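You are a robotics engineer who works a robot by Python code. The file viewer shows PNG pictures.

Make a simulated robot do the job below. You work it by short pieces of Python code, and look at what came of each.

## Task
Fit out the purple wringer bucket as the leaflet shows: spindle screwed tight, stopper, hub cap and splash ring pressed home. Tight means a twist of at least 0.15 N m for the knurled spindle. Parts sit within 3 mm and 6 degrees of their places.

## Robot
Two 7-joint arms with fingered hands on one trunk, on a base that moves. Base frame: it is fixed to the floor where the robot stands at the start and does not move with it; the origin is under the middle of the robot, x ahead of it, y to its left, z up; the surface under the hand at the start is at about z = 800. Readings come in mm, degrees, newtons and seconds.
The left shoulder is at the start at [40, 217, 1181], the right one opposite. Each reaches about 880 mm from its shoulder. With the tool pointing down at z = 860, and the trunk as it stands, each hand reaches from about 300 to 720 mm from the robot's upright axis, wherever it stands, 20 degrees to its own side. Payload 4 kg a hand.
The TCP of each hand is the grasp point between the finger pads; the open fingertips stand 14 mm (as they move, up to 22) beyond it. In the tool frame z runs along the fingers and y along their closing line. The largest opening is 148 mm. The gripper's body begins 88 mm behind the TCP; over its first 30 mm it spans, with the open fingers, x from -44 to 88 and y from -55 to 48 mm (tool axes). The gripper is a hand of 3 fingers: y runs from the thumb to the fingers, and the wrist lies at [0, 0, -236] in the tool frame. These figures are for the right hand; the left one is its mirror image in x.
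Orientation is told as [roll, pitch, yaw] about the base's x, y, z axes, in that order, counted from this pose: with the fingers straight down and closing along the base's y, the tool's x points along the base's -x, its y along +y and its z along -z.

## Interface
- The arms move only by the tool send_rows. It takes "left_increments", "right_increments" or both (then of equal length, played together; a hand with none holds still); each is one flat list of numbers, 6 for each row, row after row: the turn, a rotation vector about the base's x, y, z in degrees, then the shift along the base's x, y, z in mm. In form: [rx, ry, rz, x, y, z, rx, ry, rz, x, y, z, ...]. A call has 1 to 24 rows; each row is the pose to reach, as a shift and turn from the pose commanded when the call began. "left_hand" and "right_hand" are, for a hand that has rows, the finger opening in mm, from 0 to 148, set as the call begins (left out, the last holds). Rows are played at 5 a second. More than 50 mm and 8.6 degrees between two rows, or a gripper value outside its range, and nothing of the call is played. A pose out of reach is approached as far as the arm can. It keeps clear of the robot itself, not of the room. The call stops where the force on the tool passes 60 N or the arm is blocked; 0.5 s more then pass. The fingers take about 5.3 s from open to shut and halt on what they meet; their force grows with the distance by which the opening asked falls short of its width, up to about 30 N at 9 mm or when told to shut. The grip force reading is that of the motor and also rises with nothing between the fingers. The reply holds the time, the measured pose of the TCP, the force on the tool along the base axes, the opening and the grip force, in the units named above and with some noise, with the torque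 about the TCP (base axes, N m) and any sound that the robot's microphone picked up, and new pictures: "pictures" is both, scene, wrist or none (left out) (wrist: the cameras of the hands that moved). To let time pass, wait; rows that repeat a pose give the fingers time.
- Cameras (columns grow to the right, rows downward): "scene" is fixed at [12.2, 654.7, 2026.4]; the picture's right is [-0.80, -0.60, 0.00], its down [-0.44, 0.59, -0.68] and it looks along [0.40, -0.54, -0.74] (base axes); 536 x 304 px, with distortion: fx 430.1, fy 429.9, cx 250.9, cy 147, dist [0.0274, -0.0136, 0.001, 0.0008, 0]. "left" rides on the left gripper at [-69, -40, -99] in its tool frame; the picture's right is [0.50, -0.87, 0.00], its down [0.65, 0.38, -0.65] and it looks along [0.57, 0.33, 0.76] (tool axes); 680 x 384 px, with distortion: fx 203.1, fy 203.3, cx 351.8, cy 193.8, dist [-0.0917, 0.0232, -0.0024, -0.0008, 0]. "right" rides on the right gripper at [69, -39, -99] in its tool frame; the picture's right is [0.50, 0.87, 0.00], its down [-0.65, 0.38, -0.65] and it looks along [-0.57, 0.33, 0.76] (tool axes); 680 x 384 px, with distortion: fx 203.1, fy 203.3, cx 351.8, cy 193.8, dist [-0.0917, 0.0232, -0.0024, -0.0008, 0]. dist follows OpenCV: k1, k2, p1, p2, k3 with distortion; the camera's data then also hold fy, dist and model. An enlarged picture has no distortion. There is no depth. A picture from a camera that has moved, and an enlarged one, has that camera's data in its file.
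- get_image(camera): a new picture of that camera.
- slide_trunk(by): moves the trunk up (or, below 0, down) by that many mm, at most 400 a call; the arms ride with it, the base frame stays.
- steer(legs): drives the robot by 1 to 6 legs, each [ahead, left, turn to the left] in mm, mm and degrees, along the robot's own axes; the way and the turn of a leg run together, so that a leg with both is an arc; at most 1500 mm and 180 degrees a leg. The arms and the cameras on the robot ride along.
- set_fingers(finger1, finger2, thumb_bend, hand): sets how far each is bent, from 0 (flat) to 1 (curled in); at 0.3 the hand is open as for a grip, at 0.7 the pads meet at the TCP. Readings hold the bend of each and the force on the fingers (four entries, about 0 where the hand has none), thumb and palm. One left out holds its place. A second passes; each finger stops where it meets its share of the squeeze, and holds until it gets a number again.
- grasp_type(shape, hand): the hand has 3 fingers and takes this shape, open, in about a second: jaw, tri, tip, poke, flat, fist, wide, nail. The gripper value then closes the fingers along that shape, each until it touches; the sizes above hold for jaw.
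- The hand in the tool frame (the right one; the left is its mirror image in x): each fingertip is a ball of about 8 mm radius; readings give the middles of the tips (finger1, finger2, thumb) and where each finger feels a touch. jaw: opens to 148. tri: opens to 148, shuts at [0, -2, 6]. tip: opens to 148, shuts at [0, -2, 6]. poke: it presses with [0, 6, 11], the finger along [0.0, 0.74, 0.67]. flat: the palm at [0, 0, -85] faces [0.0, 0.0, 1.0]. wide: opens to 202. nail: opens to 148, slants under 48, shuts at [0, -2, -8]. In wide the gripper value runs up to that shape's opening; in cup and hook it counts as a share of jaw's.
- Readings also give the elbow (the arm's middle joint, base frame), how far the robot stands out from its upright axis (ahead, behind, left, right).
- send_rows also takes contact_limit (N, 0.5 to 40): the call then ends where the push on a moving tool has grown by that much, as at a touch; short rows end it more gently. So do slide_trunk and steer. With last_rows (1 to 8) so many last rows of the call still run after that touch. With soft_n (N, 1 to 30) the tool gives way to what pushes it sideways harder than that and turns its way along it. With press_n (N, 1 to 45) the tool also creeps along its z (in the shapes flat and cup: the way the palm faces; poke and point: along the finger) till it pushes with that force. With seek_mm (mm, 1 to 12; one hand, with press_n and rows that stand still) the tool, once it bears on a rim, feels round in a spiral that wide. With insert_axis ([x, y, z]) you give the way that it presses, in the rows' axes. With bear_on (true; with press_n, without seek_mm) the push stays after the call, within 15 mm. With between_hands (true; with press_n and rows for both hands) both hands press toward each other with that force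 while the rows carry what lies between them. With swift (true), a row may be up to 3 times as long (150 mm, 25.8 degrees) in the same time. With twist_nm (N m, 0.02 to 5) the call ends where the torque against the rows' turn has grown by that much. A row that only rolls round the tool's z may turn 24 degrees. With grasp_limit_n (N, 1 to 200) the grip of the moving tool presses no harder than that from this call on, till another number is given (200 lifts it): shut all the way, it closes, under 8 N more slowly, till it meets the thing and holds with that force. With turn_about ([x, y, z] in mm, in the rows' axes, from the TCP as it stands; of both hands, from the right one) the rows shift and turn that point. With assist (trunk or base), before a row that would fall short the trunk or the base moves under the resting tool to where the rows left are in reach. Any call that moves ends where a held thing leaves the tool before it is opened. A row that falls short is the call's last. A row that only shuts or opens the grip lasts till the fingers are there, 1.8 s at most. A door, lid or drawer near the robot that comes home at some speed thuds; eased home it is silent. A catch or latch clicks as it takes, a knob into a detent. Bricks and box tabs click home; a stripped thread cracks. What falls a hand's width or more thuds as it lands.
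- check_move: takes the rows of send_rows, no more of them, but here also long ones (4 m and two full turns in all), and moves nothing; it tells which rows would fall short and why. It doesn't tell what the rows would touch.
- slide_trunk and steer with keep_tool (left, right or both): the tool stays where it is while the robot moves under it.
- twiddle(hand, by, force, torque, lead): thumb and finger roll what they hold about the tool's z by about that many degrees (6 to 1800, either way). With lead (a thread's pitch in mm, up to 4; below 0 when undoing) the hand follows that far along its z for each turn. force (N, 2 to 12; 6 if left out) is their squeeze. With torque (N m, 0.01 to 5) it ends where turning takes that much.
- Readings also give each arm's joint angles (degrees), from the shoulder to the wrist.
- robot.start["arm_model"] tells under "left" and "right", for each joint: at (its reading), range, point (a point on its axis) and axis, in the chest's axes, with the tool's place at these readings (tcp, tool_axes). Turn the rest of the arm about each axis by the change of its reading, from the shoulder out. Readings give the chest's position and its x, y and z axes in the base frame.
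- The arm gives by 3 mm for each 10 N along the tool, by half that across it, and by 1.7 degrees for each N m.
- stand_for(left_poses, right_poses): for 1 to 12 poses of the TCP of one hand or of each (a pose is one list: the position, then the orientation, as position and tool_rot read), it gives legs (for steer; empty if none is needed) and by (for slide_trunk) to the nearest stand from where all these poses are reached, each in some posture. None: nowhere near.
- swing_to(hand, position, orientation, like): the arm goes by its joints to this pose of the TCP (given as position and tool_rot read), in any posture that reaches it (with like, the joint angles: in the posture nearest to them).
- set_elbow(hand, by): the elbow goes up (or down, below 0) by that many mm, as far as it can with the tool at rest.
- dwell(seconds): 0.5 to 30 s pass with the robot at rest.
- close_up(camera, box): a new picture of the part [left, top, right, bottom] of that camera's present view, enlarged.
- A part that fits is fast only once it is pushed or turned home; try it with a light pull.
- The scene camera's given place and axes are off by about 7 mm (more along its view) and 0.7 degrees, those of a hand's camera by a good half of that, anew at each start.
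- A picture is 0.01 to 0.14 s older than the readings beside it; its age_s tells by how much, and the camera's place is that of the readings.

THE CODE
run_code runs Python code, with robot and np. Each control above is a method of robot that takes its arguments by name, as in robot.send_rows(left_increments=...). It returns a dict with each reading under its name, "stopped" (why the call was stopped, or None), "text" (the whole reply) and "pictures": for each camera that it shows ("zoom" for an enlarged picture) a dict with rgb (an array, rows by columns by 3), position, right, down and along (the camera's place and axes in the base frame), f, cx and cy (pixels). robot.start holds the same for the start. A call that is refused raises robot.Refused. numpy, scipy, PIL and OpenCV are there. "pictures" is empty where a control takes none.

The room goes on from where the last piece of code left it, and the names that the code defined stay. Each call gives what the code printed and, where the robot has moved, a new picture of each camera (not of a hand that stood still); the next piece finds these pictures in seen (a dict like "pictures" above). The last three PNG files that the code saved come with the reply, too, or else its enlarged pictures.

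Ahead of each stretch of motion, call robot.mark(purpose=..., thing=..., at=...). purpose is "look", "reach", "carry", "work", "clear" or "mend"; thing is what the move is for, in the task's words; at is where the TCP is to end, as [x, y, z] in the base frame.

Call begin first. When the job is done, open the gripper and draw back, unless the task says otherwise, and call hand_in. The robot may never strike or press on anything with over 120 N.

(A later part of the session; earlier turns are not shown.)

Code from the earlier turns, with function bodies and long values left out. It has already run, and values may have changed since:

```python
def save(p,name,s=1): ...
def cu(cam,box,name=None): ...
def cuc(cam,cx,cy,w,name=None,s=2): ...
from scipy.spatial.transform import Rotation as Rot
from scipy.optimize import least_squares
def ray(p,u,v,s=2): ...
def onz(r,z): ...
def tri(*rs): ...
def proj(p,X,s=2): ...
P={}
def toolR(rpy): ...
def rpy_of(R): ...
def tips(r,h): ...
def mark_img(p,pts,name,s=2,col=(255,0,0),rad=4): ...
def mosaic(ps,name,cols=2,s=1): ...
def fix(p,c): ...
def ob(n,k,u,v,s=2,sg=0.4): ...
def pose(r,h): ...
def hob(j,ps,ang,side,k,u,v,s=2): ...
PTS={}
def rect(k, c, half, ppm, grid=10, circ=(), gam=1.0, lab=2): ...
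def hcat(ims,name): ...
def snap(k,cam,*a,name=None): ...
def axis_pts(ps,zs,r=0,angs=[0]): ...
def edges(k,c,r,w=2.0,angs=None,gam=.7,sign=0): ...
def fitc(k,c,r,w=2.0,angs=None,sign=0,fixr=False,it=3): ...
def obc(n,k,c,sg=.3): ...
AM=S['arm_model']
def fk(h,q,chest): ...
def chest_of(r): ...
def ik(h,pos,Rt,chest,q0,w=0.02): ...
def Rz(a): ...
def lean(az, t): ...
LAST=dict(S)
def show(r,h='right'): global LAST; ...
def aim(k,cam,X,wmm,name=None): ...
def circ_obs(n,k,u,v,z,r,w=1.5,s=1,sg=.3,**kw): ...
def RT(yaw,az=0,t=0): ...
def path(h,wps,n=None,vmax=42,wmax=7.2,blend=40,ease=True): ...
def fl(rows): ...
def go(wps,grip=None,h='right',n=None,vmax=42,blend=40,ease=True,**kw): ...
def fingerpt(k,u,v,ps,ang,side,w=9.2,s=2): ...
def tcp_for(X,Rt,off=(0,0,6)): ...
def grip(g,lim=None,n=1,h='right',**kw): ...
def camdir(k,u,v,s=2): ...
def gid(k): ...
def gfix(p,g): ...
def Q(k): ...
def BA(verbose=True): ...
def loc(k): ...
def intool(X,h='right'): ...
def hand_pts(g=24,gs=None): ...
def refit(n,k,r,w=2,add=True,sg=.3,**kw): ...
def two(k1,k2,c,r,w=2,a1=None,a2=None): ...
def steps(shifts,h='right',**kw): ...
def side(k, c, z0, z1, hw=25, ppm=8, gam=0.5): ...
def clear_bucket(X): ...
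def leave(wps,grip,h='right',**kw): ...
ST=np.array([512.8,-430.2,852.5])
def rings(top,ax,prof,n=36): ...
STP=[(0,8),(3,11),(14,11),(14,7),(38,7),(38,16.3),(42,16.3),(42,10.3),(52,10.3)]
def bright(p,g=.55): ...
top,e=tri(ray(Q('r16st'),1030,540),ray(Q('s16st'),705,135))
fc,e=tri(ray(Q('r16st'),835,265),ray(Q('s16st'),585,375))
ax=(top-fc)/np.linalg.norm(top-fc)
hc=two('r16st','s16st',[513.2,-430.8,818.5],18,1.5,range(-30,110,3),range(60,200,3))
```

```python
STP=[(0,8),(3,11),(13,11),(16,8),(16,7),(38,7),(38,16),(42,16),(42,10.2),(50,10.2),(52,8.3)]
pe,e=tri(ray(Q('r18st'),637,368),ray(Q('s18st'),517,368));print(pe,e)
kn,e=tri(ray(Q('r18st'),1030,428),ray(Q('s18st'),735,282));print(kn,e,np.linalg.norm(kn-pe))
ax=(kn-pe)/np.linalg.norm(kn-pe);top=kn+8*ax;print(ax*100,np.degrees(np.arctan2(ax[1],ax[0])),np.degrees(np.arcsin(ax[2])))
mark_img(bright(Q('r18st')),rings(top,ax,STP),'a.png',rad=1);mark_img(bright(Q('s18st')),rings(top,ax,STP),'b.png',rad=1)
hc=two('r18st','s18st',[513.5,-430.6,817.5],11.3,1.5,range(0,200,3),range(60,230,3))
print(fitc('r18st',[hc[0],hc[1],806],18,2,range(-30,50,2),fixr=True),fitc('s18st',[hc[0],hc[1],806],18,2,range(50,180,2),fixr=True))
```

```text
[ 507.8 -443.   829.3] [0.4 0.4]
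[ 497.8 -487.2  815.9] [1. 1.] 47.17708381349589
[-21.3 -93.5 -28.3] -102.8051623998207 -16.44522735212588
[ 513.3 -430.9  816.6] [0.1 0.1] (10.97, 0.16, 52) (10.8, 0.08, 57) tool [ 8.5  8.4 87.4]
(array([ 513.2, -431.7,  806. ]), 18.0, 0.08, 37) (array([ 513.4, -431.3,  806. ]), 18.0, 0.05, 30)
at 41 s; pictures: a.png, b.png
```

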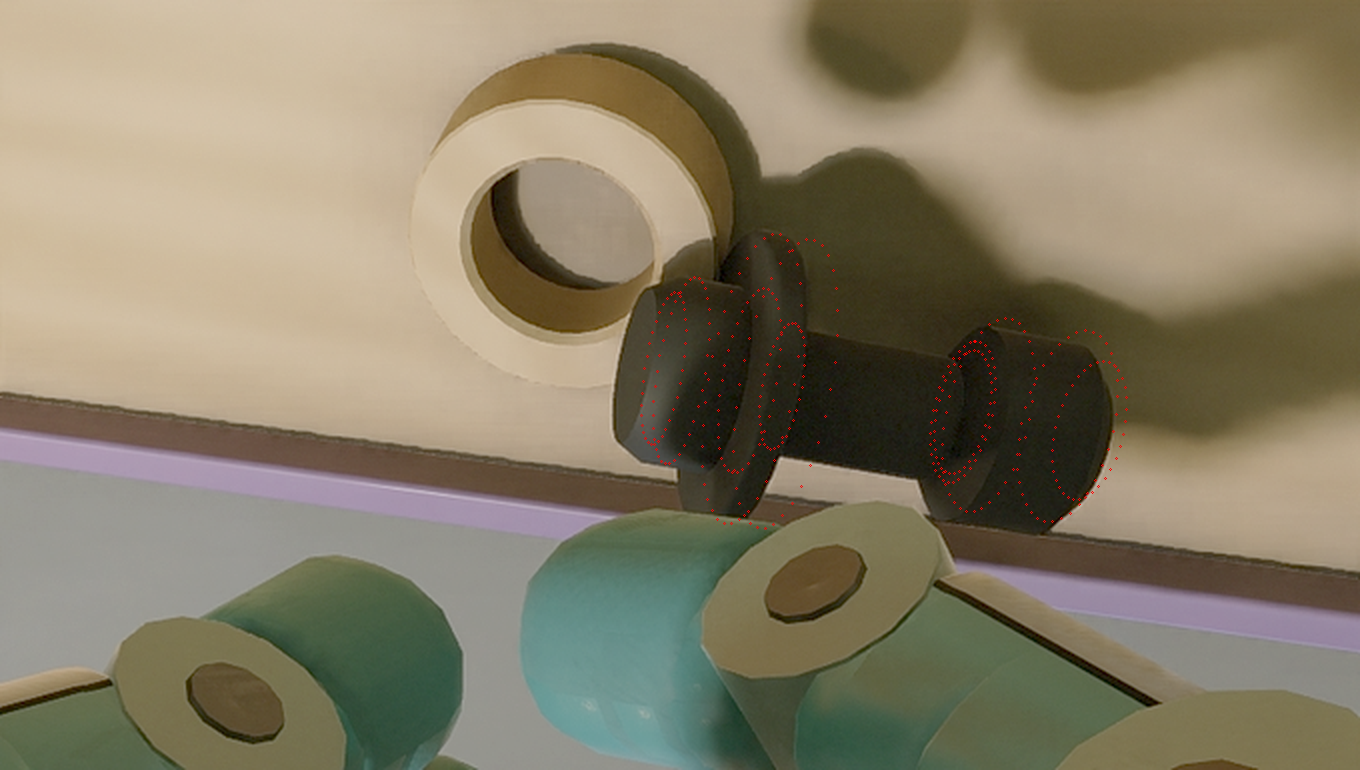

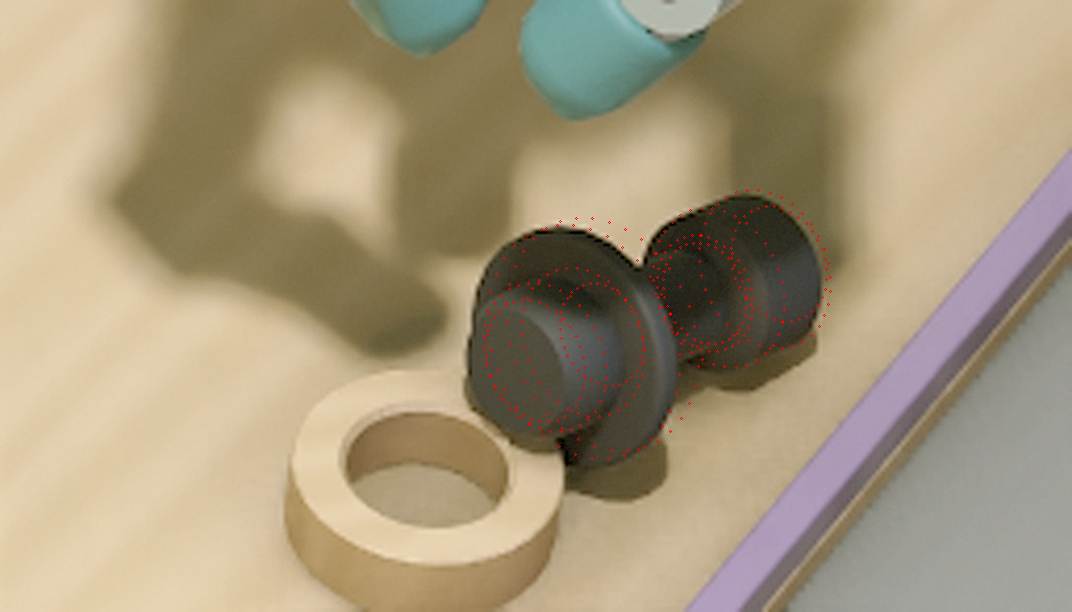

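```python
STP=[(0,8),(3,11),(13,11),(16,8),(16,7),(39,7),(39,16),(43,16),(43,10.2),(52,10.2),(54,8.3)]
top=top-1.3*ax
Rk=RT(-12.8,-102.8,19)
gc=top-10.3*ax-Rk[:,2]*4.0;print(gc)
tk=tcp_for(gc,Rk,(0,0,5.5))
wp=[([505,-475,900],None),(tk-Rk[:,2]*40,Rk)]
rows=path('right',wp,blend=30);print(len(rows),np.abs(np.diff(rows,axis=0)).max(0),robot.check_move(right_increments=fl(rows))['text'])
ch=chest_of(LAST);q=np.array(LAST['right_joint angles']);q[6]=90
q1,e,el=ik('right',tk,Rk,ch,q);print(q1,e,el)
for a in (-20,0,20):
    q=q1
    for t in (0,40,77):
        q,e,el=ik('right',np.array([505,-431,855]),RT(90+a,180+a,t),ch,q);print(a,t,q,round(e,1),el)
```

```text
[ 498.2 -485.1  820.7]
24 [0.2 1.9 7.1 1.7 3.4 3.1] every row is in reach
right fingertips at the last pose, as now bent (base frame): [[484.0, -487.0, 860.0], [511.0, -494.0, 856.0], [493.0, -504.0, 855.0]]
[ 113.8  140.5 -123.5   96.5 -115.5   83.    79.5] 0.0040197399127047595 [ 213.2 -562.9 1129.2]
-20 0 [  94.7  123.3 -125.1  117.7 -129.4   75.8   40.4] 0.0 [ 302.  -573.3 1219.7]
-20 40 [ 106.1  147.  -132.8  130.5 -164.    61.7   46.8] 40.8 [ 160.5 -564.7 1150.3]
-20 77 [ 101.7  147.  -136.1  121.3 -164.    28.5   54.2] 129.1 [ 154.3 -568.9 1170.3]
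0 0 [  91.   121.9 -124.2  117.7 -127.5   72.1   22.7] 0.0 [ 309.7 -572.3 1232.2]
0 40 [ 100.8  147.  -136.4  128.1 -164.    42.7   40.8] 16.9 [ 153.3 -569.7 1174.6]
0 77 [  97.3  147.  -147.   122.   -44.5  -27.5  -53.6] 69.2 [ 146.3 -571.1 1188.9]
20 0 [  87.3  120.6 -123.1  117.7 -125.8   68.7    4.9] 0.0 [ 317.2 -570.8 1243.4]
20 40 [  97.1  147.  -137.1  122.3 -145.2   23.2   17.6] 0.0 [ 149.8 -572.6 1192.9]
20 77 [  99.7  147.  -147.   105.3 -137.3  -26.8   28.1] 48.2 [ 148.5 -569.2 1176.5]
at 41 s; pictures: scene
```

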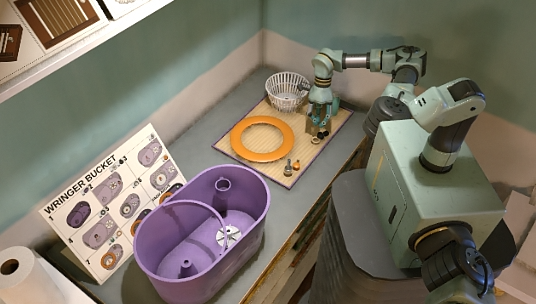

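```python
def ikm(h,pos,Rt,chest,q0):
    lo,hi=np.array(AM[h]['range']).T
    def f(q):
        p,Rm,pts=fk(h,q,chest)
        return np.r_[p-pos,3*Rot.from_matrix(Rm@Rt.T).as_rotvec(degrees=True),.02*(q-q0),.08*np.maximum(0,18-np.minimum(q-lo,hi-q))]
    so=least_squares(f,np.clip(q0,lo+1,hi-1),bounds=(lo,hi),max_nfev=40)
    return so.x,np.linalg.norm(so.fun[:6]),fk(h,so.x,chest)[2][3]
for az in (-140,-130,-120,-110,-20,0,20,40,60,115,130,150):
    q=q1.copy();q[6]=np.clip(80-(az+103),-150,150)
    for t in (20,50,77):
        q,e,el=ikm('right',np.array([513,-431,853]),RT(az+90,az,t),ch,q)
    print(az,q,round(e,1),el)
```

```text
-140 [ 110.6  147.  -147.    85.9  -12.    55.2   29.4] 14.9 [ 162.9 -556.2 1123.5]
-130 [ 115.8  147.  -145.7   77.8  -25.4   68.6   29.3] 0.1 [ 172.9 -547.8 1099.8]
-120 [ 123.8  147.  -138.    68.7  -49.8   86.6   33.2] 0.0 [ 192.3 -533.9 1068.8]
-110 [ 130.1  143.  -136.    58.7  -66.1  104.7   26.7] 0.0 [ 231.  -526.8 1055.5]
-20 [  43.2   61.8 -146.6   21.   -77.   164.   -85.7] 26.9 [ 512.1 -376.6 1099.1]
0 [  47.    55.5 -147.    19.1  -95.6  164.   -94.4] 12.5 [ 522.6 -336.8 1083.9]
20 [  54.1   57.4 -131.4   36.5 -110.4  145.4  -73.3] 0.1 [ 539.2 -326.8 1110. ]
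40 [  62.5   60.7 -130.7   60.8 -119.3  132.6  -53.7] 0.0 [ 550.1 -332.7 1143.6]
60 [  65.4   61.7 -130.6   79.6 -134.5  130.7  -44. ] 0.0 [ 552.6 -335.5 1154.6]
115 [ -66.   111.6   -5.9  129.1 -164.   103.6  -24. ] 87.9 [ 546.3 -381.3 1278.9]
130 [ -66.   117.5  -10.5  130.6 -164.    96.3  -22.2] 103.3 [ 558.4 -351.2 1292.3]
150 [ 104.6  147.  -133.4  123.8 -164.    42.3 -125.3] 140.9 [ 158.4 -566.4 1157.3]
at 41 s; pictures: none, as the robot has not moved
```

```python
robot.mark(purpose='mend',thing='stopper',at=[float(x) for x in tk])
r=go(wp,grip=33,blend=30)
aim('r19st','right',gc+[0,10,8],80);aim('s19st','scene',gc+[0,0,15],100)
mark_img(bright(Q('r19st')),rings(top,ax,STP),'a.png',rad=1);mark_img(bright(Q('s19st')),np.vstack([rings(top,ax,STP),tips(LAST,'right')]),'b.png',rad=1)
```

```text
stopped: None t 46.1
{'position': [494.3, -499.6, 863.1], 'tool_rot': [18.8, 0.2, -13.0], 'contact_force': [-0.5, 0.1, -0.1], 'torque': [0.0, 0.01, -0.03], 'finger_gap': 33.4, 'gripper_force': 0.0, 'shape': 'jaw', 'bend': [0.61, 0.61, 0.61], 'finger forces': [0.0, 0.0, 0.0, 0.0, 0.0, 0.0], 'fingertips': [[21.4, 11.6, 5.5], [-21.1, 12.6, 6.1], [0.1, -24.8, 6.6]], 'joint angles': [117.5, 144.5, -113.1, 98.9, -125.2, 100.1, 72.3], 'elbow': [199.8, -552.9, 1110.6]}
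{"right joints allow a turn about the tool's z of": [100.0, -250.0]}
at 46 s; pictures: scene, right, a.png, b.png
```

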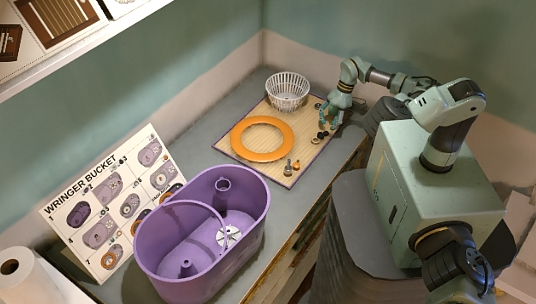

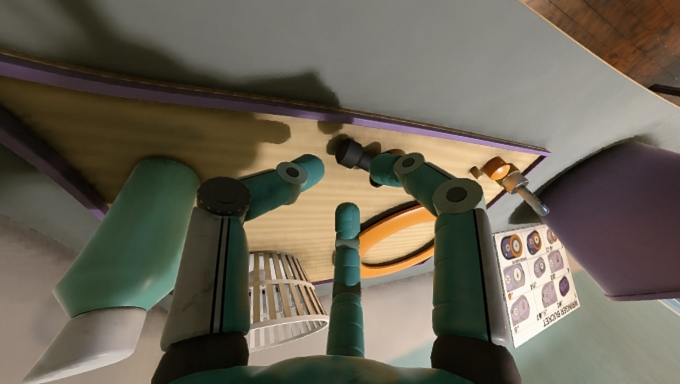

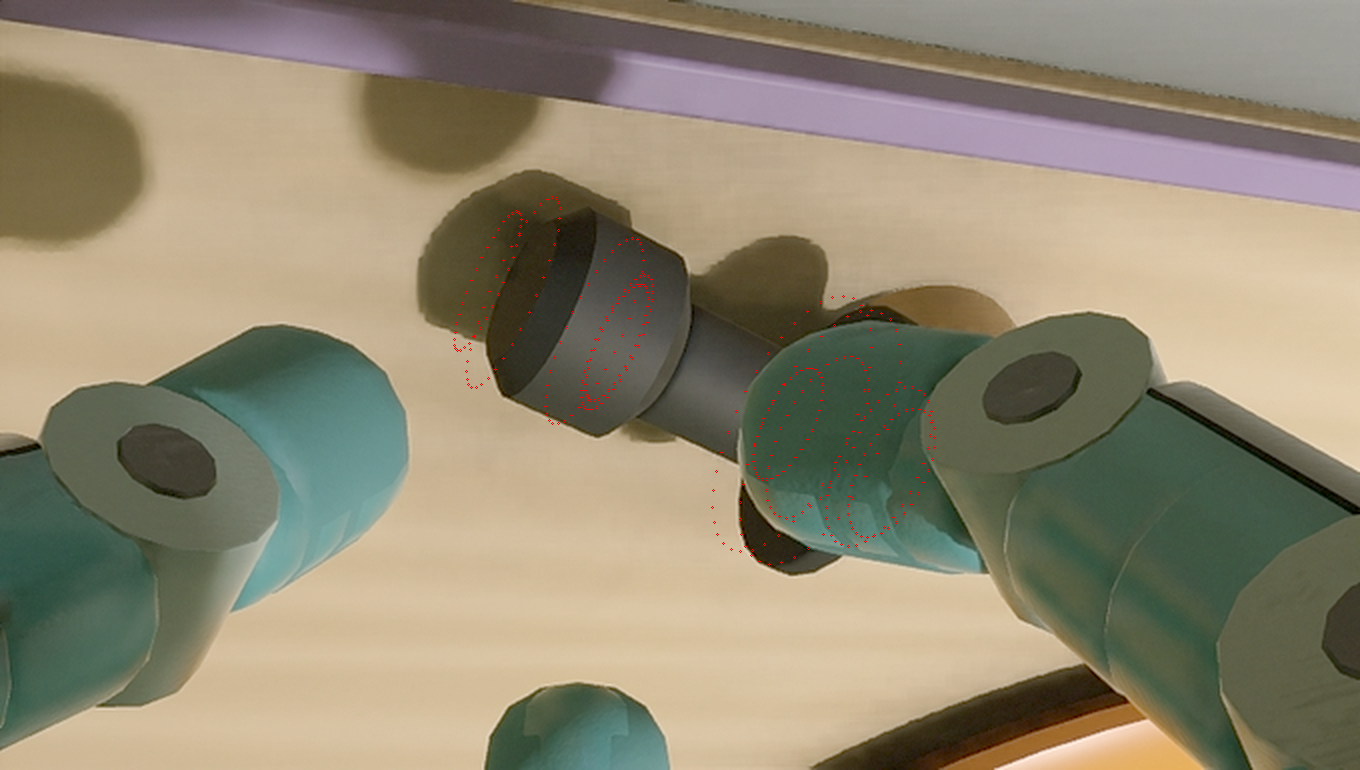

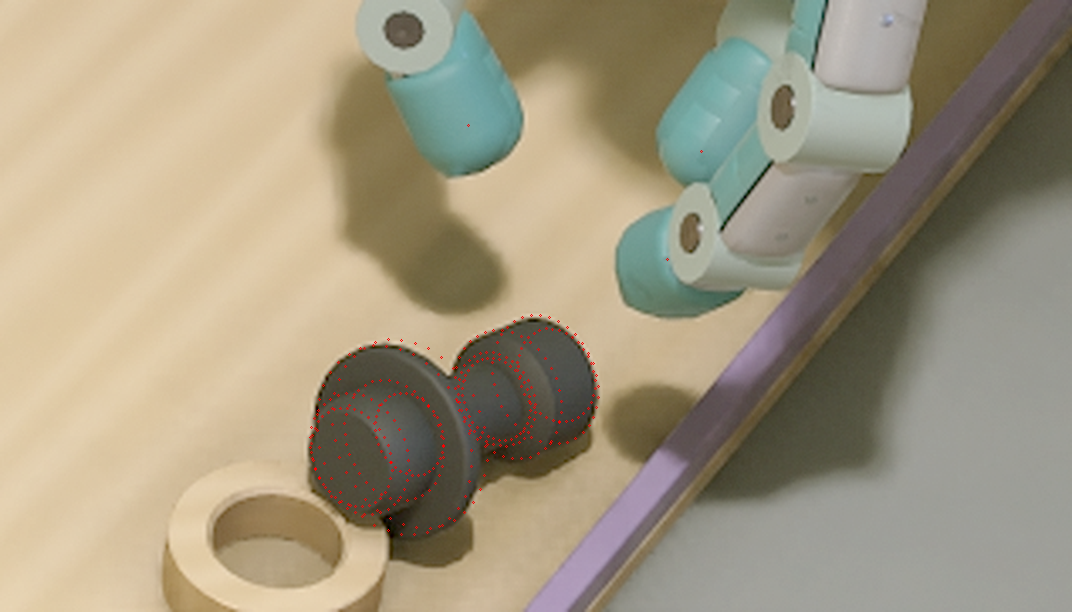

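```python
kn,e=tri(ray(Q('r19st'),590,323),ray(Q('s19st'),526,390));print(kn,e,top-8*ax)
kn2=onz(ray(Q('r19st'),590,323),816.0);print(kn2)
kn=(kn+kn2)/2
gc=kn-2.3*ax-Rk[:,2]*3.5;tk=tcp_for(gc,Rk,(0,0,5.5));print(gc,tk)
r=go([(tk-Rk[:,2]*20,Rk),(tk,Rk)],vmax=7,contact_limit=3,blend=8)
aim('r20st','right',gc+[0,5,4],80,'a.png');aim('s20st','scene',gc+[0,0,5],90,'b.png')
print(tips(LAST,'right'))
```

```text
[ 496.7 -482.7  819.2] [0.2 0.2] [ 498.  -485.9  816.3]
[ 499.3 -481.   816. ]
[ 498.2 -480.8  821.6] [ 497.8 -482.5  826.8]
stopped: stopped in row 8 (right hand): the force on the tool changed by as much as was asked; the commanded pose now lies on the row's line, as far along as the tool got t 48.8
{'position': [497.1, -481.4, 827.6], 'tool_rot': [19.2, -0.1, -12.6], 'contact_force': [-0.7, -0.2, 0.4], 'torque': [-0.01, -0.01, 0.01], 'finger_gap': 33.4, 'gripper_force': 0.0, 'shape': 'jaw', 'bend': [0.61, 0.61, 0.61], 'finger forces': [0.1, 0.1, 0.0, 0.1, 1.0, 0.0], 'fingertips': [[21.4, 11.6, 5.5], [-21.1, 12.6, 6.1], [0.3, -24.0, 5.7]], 'touch': [None, None, [0.1, -26.2, 14.9]], 'joint angles': [115.1, 142.0, -122.1, 97.9, -117.9, 85.9, 78.7], 'elbow': [205.3, -557.4, 1122.0]}
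{"right joints allow a turn about the tool's z of": [100.0, -250.0], 'stopped in row 8 (right hand)': "the force on the tool changed by as much as was asked; the commanded pose now lies on the row's line, as far along as the tool got"}
[[ 479.  -464.3  826.2]
 [ 520.7 -472.4  826. ]
 [ 492.3 -501.6  814.3]]
at 49 s; pictures: scene, right, a.png, b.png
```

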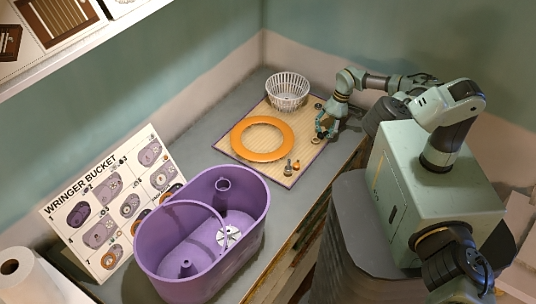

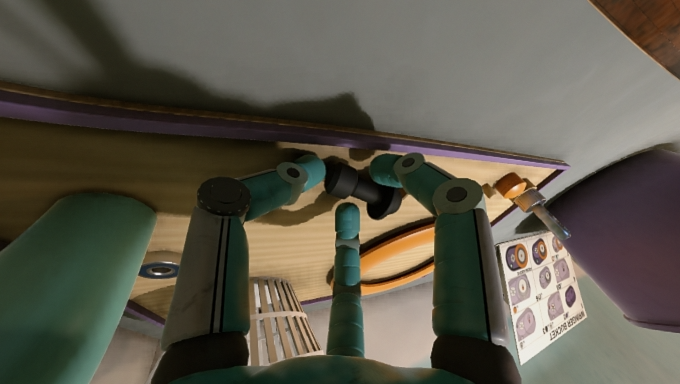

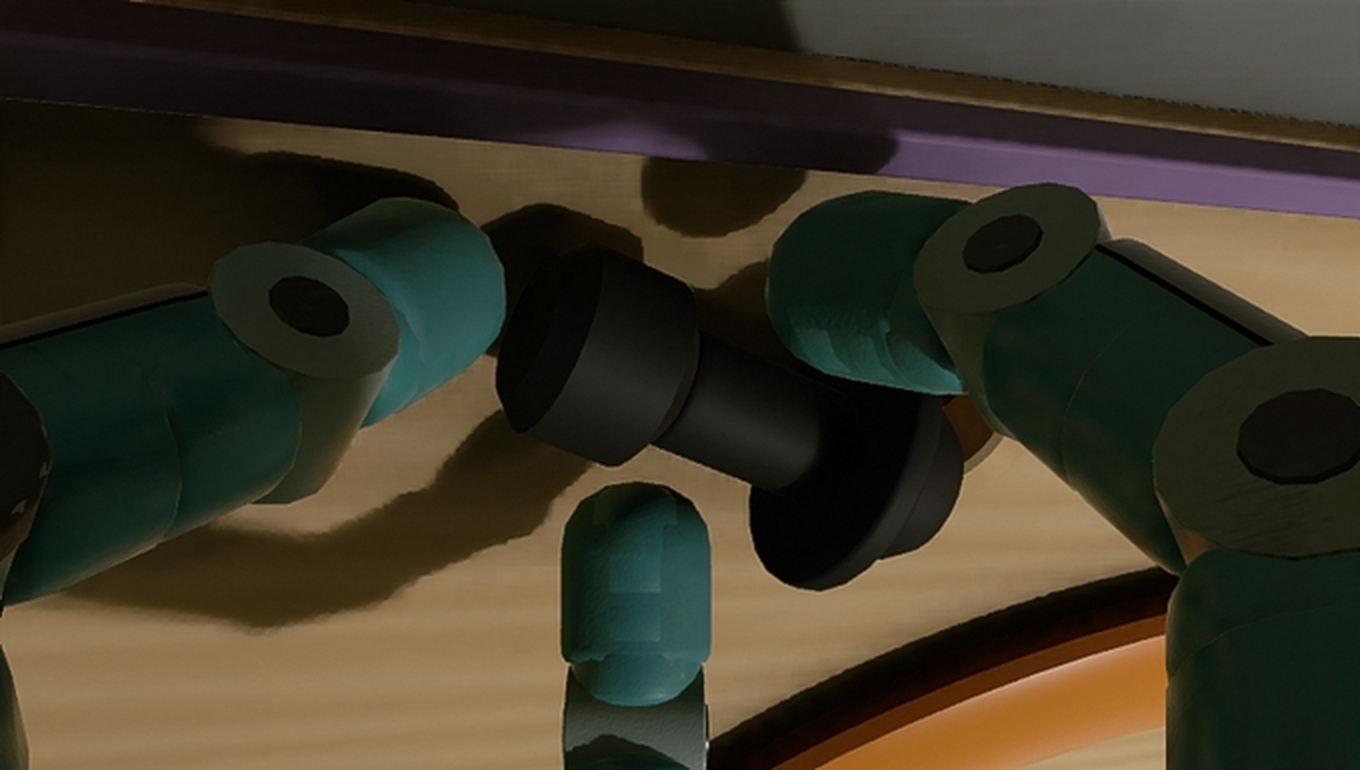

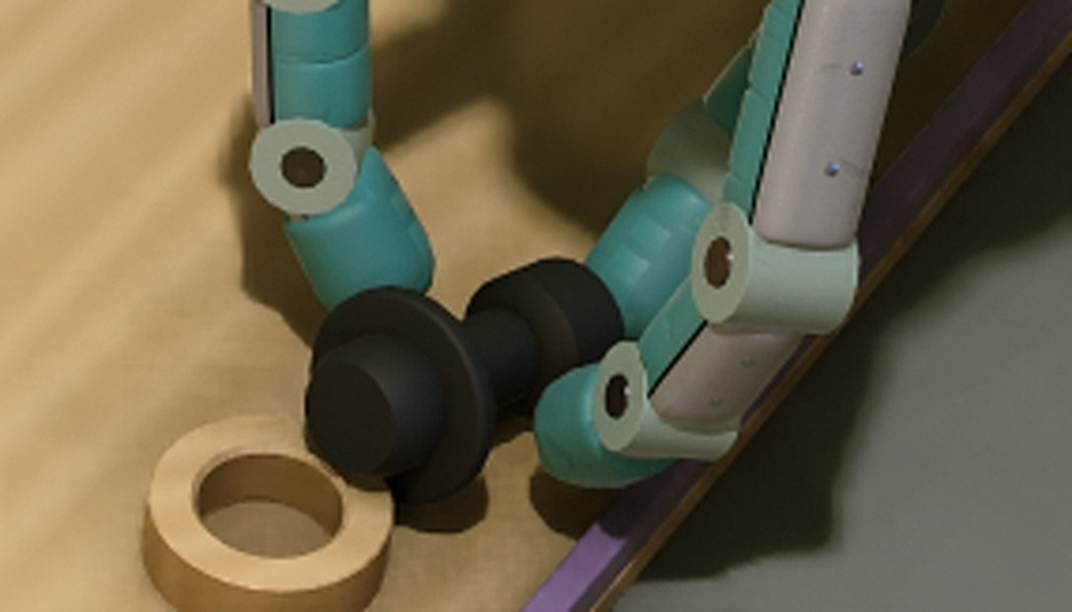

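```python
kn,e=tri(ray(Q('r20st'),603,355),ray(Q('s20st'),545,332));print(kn,e,intool(kn))
kt=intool(kn)
if abs(kt[0])<3 and abs(kt[1]+2.3)<3:
    r=grip(0,7,n=2)
    aim('r21st','right',gc+[0,5,4],80);aim('s21st','scene',gc+[0,0,5],90)
    save(bright(P['r21st']),'a.png',2);save(bright(P['s21st']),'b.png',2)
```

```text
[ 497.7 -482.9  820.6] [0.8 0.8] [-0.9 -3.6  6.2]
stopped: None t 50.2
{'position': [497.4, -481.7, 827.3], 'tool_rot': [19.2, -0.1, -12.7], 'contact_force': [0.4, -1.3, -0.6], 'mean force': [0.12, -0.65, 0.46], 'torque': [-0.02, 0.03, -0.02], 'finger_gap': 16.7, 'gripper_force': 4.5, 'shape': 'jaw', 'bend': [0.66, 0.66, 0.65], 'finger forces': [3.4, 4.1, 0.0, 0.0, 5.3, 0.0], 'fingertips': [[12.5, 7.8, 6.3], [-13.4, 8.1, 6.2], [0.1, -18.1, 6.3]], 'touch': [[8.9, 2.9, 6.6], [-9.2, 4.2, 6.7], [-0.4, -12.6, 6.4]], 'joint angles': [115.1, 142.0, -122.1, 97.8, -118.0, 85.8, 78.7], 'elbow': [205.3, -557.4, 1122.0]}
{'left_mean force': [-0.13, -0.13, -0.04], "right joints allow a turn about the tool's z of": [100.0, -250.0]}
at 50 s; pictures: scene, right, a.png, b.png
```

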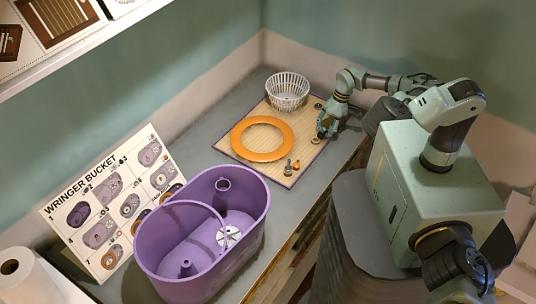

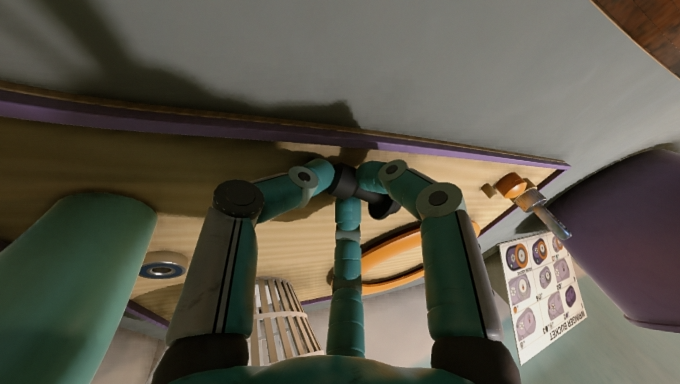

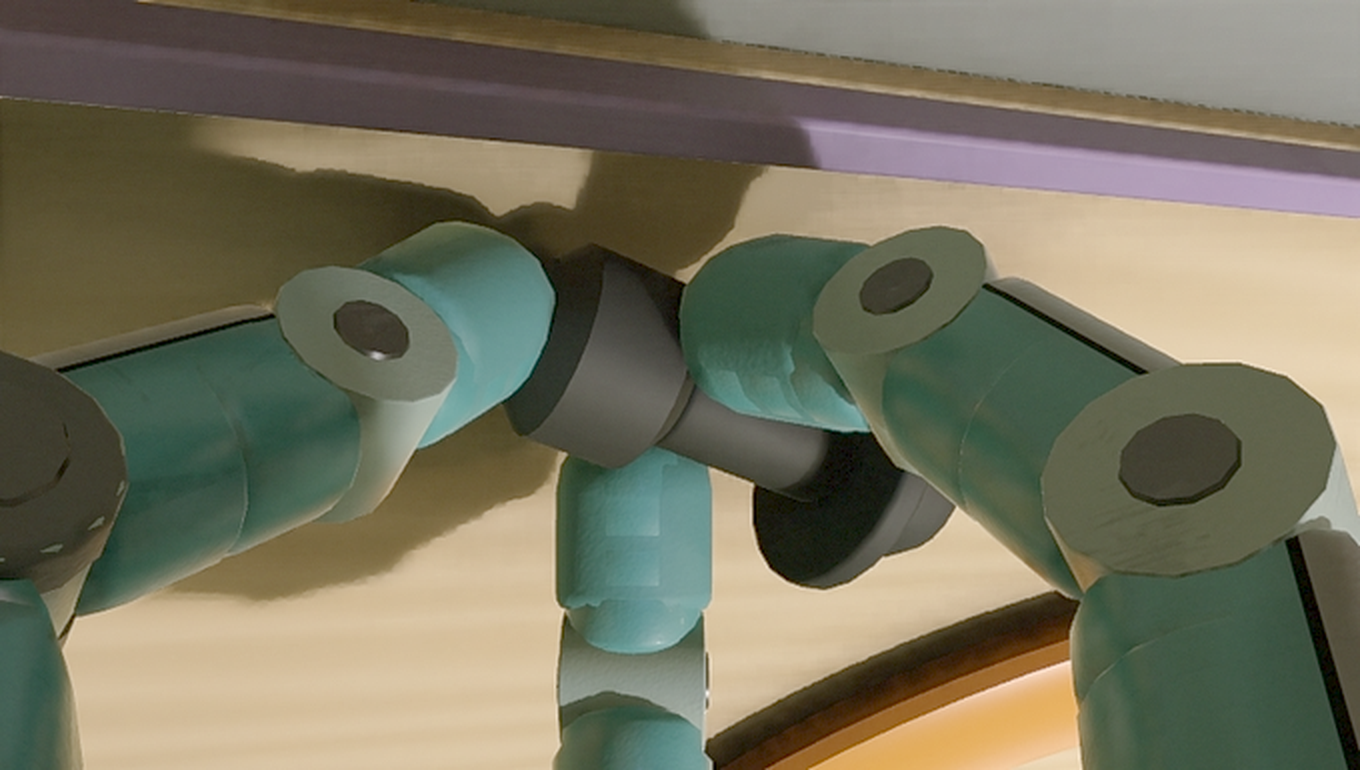

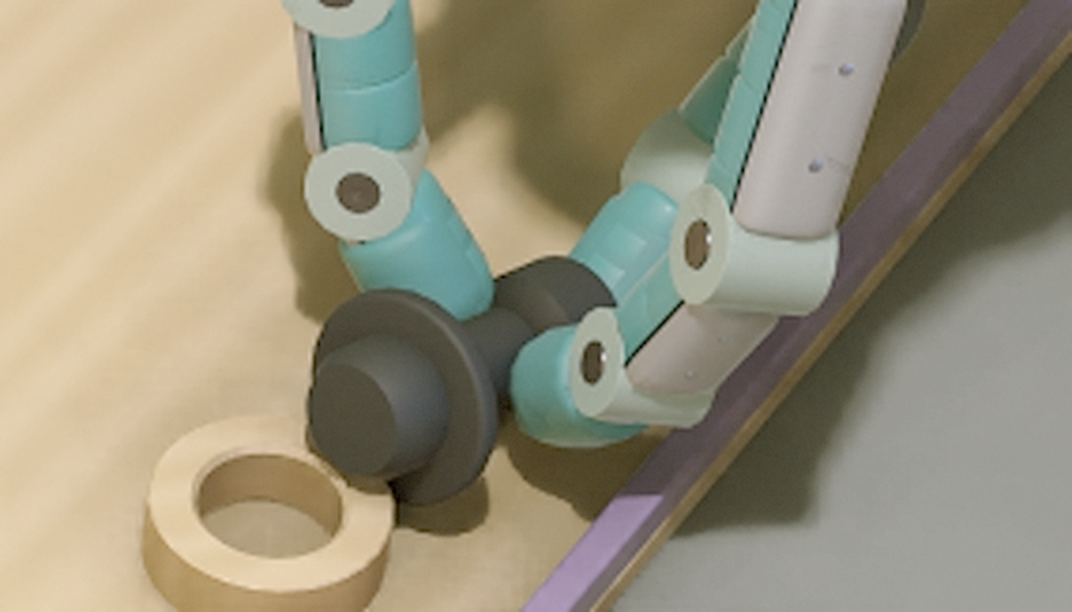

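```python
Rk=pose(LAST,'right')[1];p_=pose(LAST,'right')[0]
Ru=RT(-37,53,74);offP=np.array([0,41.4,12.7]);HC=np.array([513.3,-431,816.6])
tu=tcp_for(HC+[0,0,12],Ru,offP);print(tu)
wp=[(p_+[0,0,22],Rk),(p_+[6,20,62],None),(tu+[0,0,12],Ru),(tu,Ru)]
rows=path('right',wp,vmax=15,blend=12);c=robot.check_move(right_increments=fl(rows));print(len(rows),c['text'])
if 'every row is in reach' in c['text']:
    robot.mark(purpose='mend',thing='stopper',at=[float(x) for x in tu-[0,0,20]])
    r=go(wp,vmax=15,blend=12)
    aim('r22st','right',HC+[0,0,28],90);aim('s22st','scene',HC+[0,0,28],110)
    save(bright(P['r22st']),'a.png',2);save(bright(P['s22st']),'b.png',2)
```

```text
[ 513.8 -430.4  871.9]
18 every row is in reach
right fingertips at the last pose, as now bent (base frame): [[502.0, -426.0, 864.0], [523.0, -442.0, 864.0], [508.0, -439.0, 889.0]]
stopped: None t 54.4
{'position': [514.5, -431.2, 872.9], 'tool_rot': [-73.9, -0.1, -37.0], 'contact_force': [-0.5, 0.3, 0.1], 'torque': [0.0, 0.01, 0.01], 'finger_gap': 17.6, 'gripper_force': 4.8, 'shape': 'jaw', 'bend': [0.66, 0.66, 0.64], 'finger forces': [3.5, 4.1, 0.1, 0.0, 5.7, 0.1], 'fingertips': [[13.8, 7.4, 5.9], [-12.3, 6.5, 6.0], [0.1, -18.1, 6.3]], 'touch': [[9.1, 2.3, 6.7], [-9.0, 3.4, 7.4], [-0.5, -11.9, 7.0]], 'joint angles': [69.5, 67.4, -129.2, 81.6, -133.1, 133.0, 134.8], 'elbow': [552.0, -362.3, 1177.1]}
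{"right joints allow a turn about the tool's z of": [50.0, -310.0]}
at 54 s; pictures: scene, right, a.png, b.png
```

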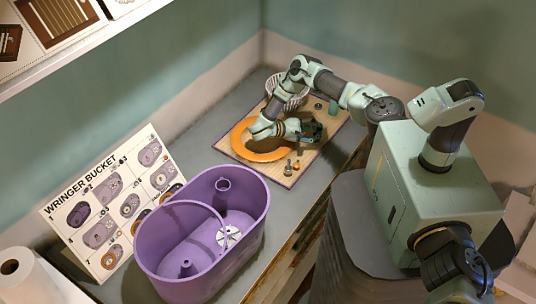

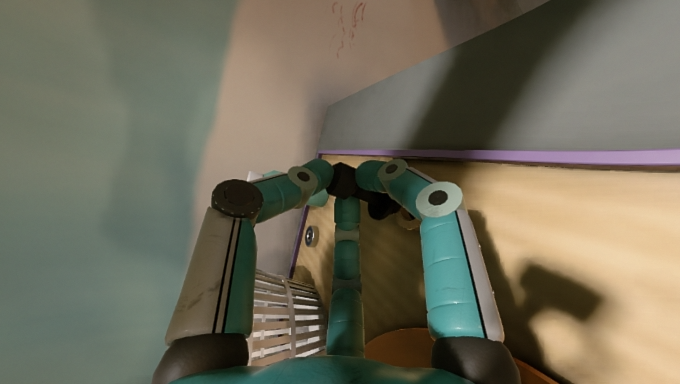

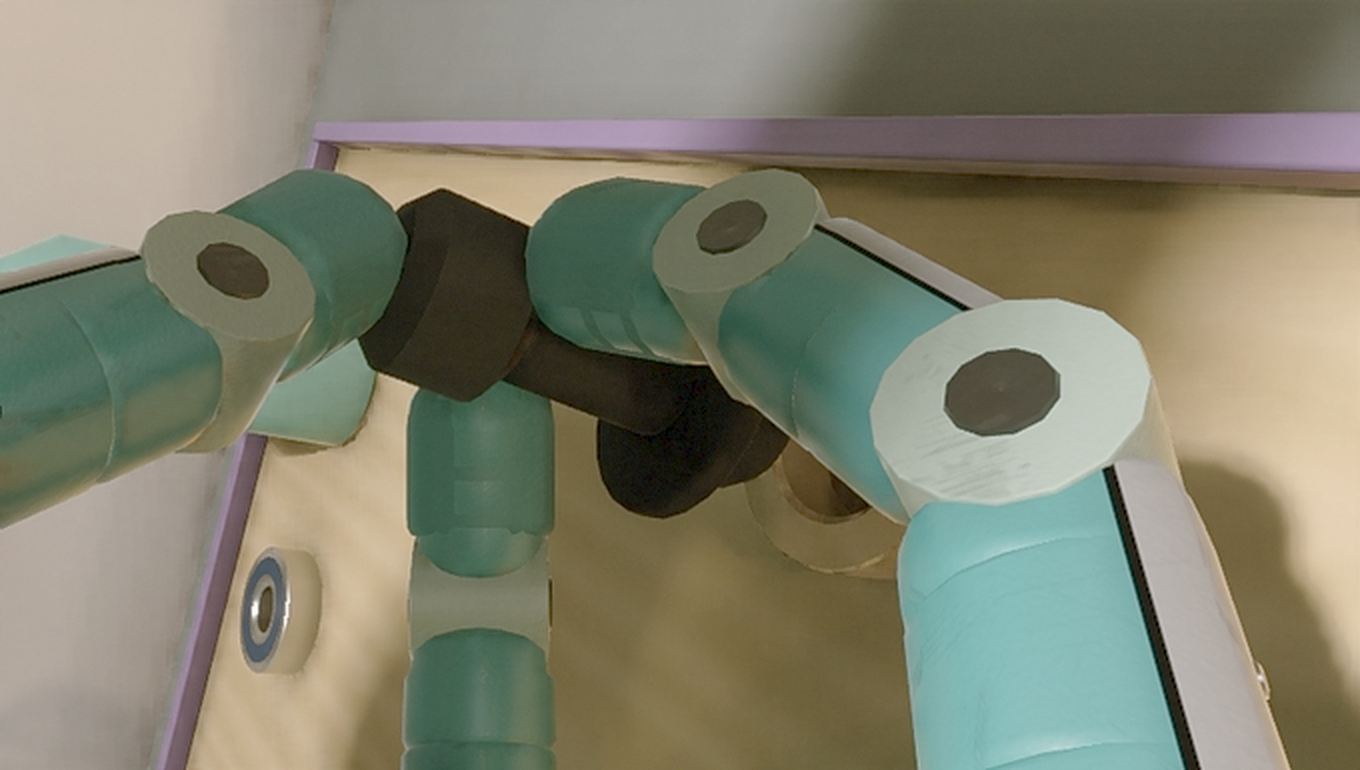

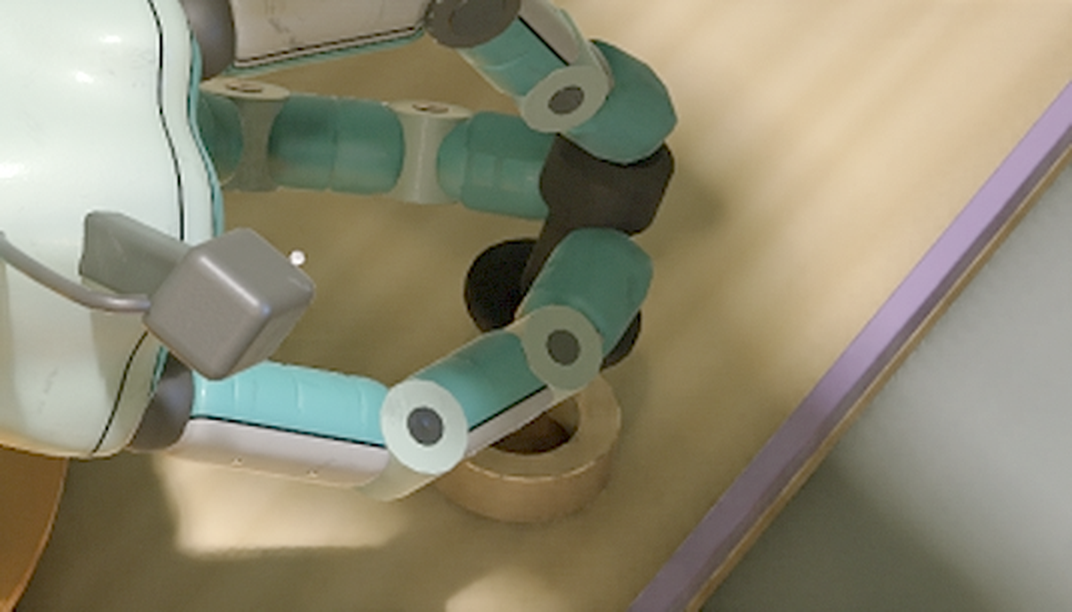

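```python
def sdf_rev(X,top,ax,prof):
    D=X-top;s=-(D@ax);r=np.linalg.norm(D+s[...,None]*ax,axis=-1)
    poly=np.array([(prof[0][0],-50)]+list(prof)+[(prof[-1][0],-50)],float);Pq=np.stack([s,r],-1)
    d=np.full(s.shape,1e9)
    for a,b in zip(poly[:-1],poly[1:]):
        t=np.clip(((Pq-a)@(b-a))/((b-a)@(b-a)+1e-9),0,1);d=np.minimum(d,np.linalg.norm(Pq-a-t[...,None]*(b-a),axis=-1))
    ps=np.array(prof,float);ins=(s>ps[0,0])&(s<ps[-1,0])&(r<np.interp(s,ps[:,0]+np.arange(len(ps))*1e-6,ps[:,1]))
    return np.where(ins,-d,d)
def fit_rev(views,top,ax,prof,sp=5,sa=15):
    ax=np.array(ax,float);top=np.array(top,float);mid=top-ax*prof[-1][0]/2
    X=[]
    for k,pts in views:
        for u,v in pts:
            o,d=ray(Q(k),u,v);t0=(mid-o)@d;X.append(o+np.outer(t0+np.linspace(-50,50,401),d))
    X=np.array(X)
    def un(x):
        a=Rot.from_rotvec(x[3:],degrees=True).apply(ax);return mid+x[:3]+a*prof[-1][0]/2,a
    def f(x):
        t,a=un(x);return np.r_[sdf_rev(X,t,a,prof).min(1),x[:3]/sp*.3,x[3:]/sa*.3]
    so=least_squares(f,np.zeros(6)+.01,diff_step=None,loss='soft_l1',f_scale=.5)
    t,a=un(so.x);print('res',so.fun[:-6]);print('top',t,'end',t-a*prof[-1][0],'tilt',round(np.degrees(np.arccos(a[2])),1),'az',round(np.degrees(np.arctan2(a[1],a[0]))));return t,a
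print(fitc('r22st',HC,18,2,range(-30,60,3),fixr=True),fitc('s22st',HC,18,2,range(120,280,3)))
aim('r22be','right',PTS['bearing'],50);refit('bearing','r22be',14.1,2,add=False)
p_,R_=pose(LAST,'right')
top,ax=fit_rev([('r22st',[(441,188),(520,224),(360,342),(375,364),(465,401),(402,208),(530,389),(595,417),(598,450),(612,495),(660,518),(705,500),(745,483),(778,458)]),
 ('s22st',[(556,135),(541,180),(672,150),(672,180),(652,228),(543,232),(465,292),(480,255),(515,240),(480,328),(641,322),(625,358)])],p_+R_@[0,-12.6,10],R_@[0,-1,-.05],STP)
print(intool(top),intool(top-54*ax),top-54*ax-HC)
pts=np.vstack([rings(top,ax,STP),rings(HC,[0,0,1],[(0,18),(0,11)])])
mark_img(bright(Q('r22st')),pts,'a.png',rad=1);mark_img(bright(Q('s22st')),pts,'b.png',rad=1)
RC=two('r9ring','s_ring2',[690,-311,821],125,3,range(100,200,3),range(30,300,3))
```

```text
(array([ 514.1, -429.7,  816.6]), 18.0, 0.33, 17) (array([ 512.4, -432.2,  816.6]), 16.83, 0.16, 47)
bearing r22be (array([ 606.9, -607.6,  817.5]), 13.42, 0.37, 63) [0.3 1.6 0. ]
res [ 0.5  0.1  0.6  0.1  1.3  0.3  0.2 -0.1 -0.4  0.2  1.4  1.9  0.8  1.1  0.2 -0.2  0.5 -0.   0.5 -0.6 -0.6 -0.   0.5 -0.7  0.9  0.3]
top [ 508.3 -445.5  877.9] end [ 515.6 -434.8  825.4] tilt 13.6 az -124
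[-3.7 -9.  13.2] [-2.9 45.1 15.3] [ 2.3 -3.8  8.8]
[ 682.6 -310.5  823. ] [0. 0.] (125.32, 0.13, 9) (125.33, 0.26, 22) tool [ -61.5  102.8 -175.9]
at 54 s; pictures: a.png, b.png
```

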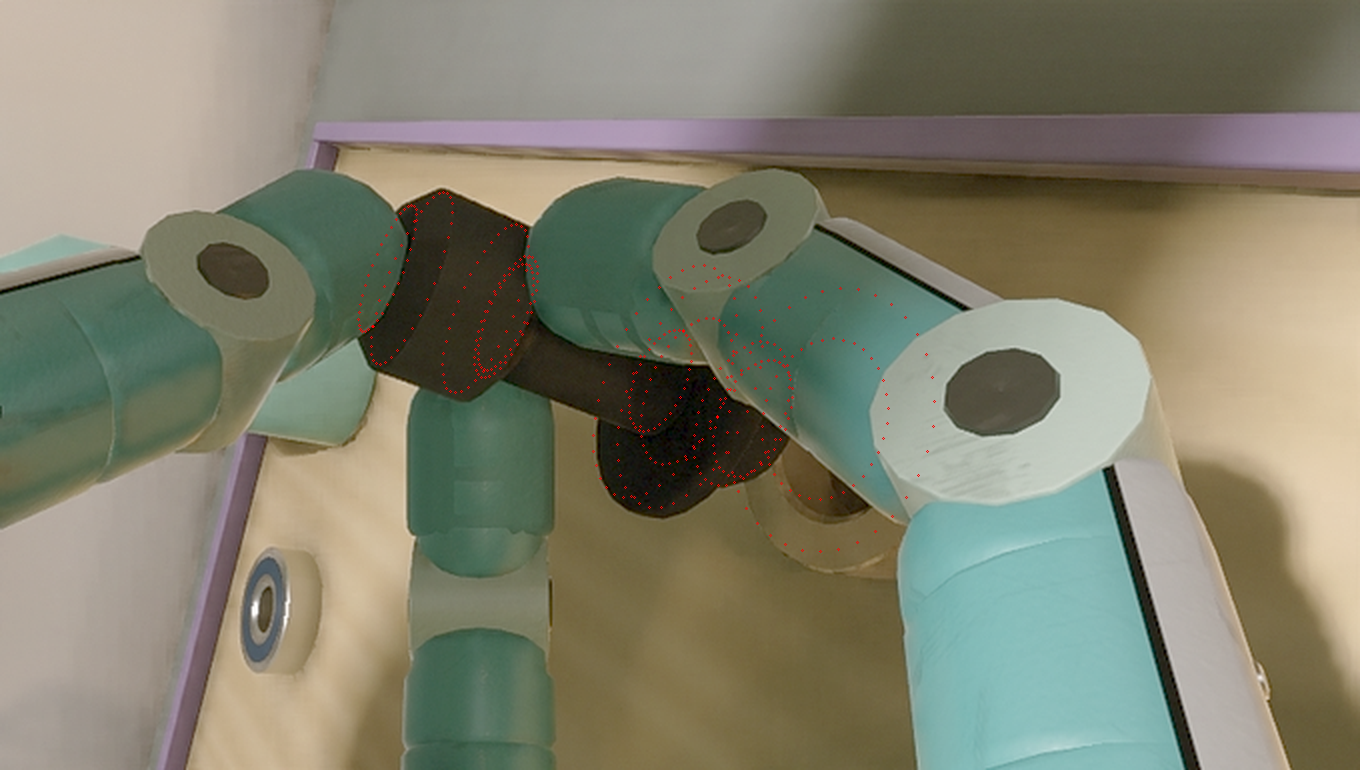

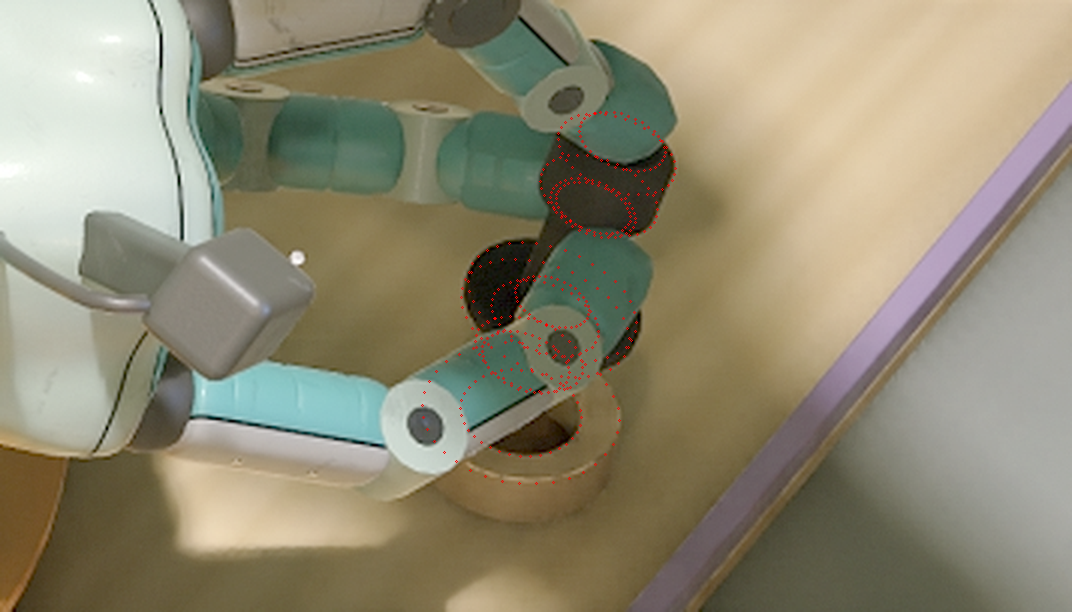

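```python
r=steps([[0,1.1,-z] for z in (3,7,11,14,16,18,20,22)],contact_limit=1.8)
aim('r23st','right',HC+[0,0,22],90);aim('s23st','scene',HC+[0,0,22],110)
save(bright(P['r23st']),'a.png',2);save(bright(P['s23st']),'b.png',2)
```

```text
stopped: stopped in row 8 (right hand): the force on the tool changed by as much as was asked; the commanded pose now lies on the row's line, as far along as the tool got t 56.7
{'position': [514.7, -429.8, 852.3], 'tool_rot': [-73.9, -0.1, -37.0], 'contact_force': [-0.2, 0.1, -0.8], 'torque': [0.0, -0.03, 0.0], 'finger_gap': 18.6, 'gripper_force': 5.8, 'shape': 'jaw', 'bend': [0.67, 0.67, 0.64], 'finger forces': [3.4, 3.9, 0.0, 0.0, 6.5, 0.0], 'fingertips': [[14.1, 6.4, 4.4], [-13.4, 6.7, 4.5], [0.1, -18.1, 6.3]], 'touch': [[10.3, 1.5, 6.2], [-8.6, 1.7, 6.9], [0.5, -13.4, 5.4]], 'joint angles': [65.2, 65.1, -127.0, 77.9, -131.0, 130.0, 135.8], 'elbow': [549.5, -352.9, 1159.5]}
{"right joints allow a turn about the tool's z of": [50.0, -310.0], 'stopped in row 8 (right hand)': "the force on the tool changed by as much as was asked; the commanded pose now lies on the row's line, as far along as the tool got"}
at 57 s; pictures: scene, right, a.png, b.png
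```

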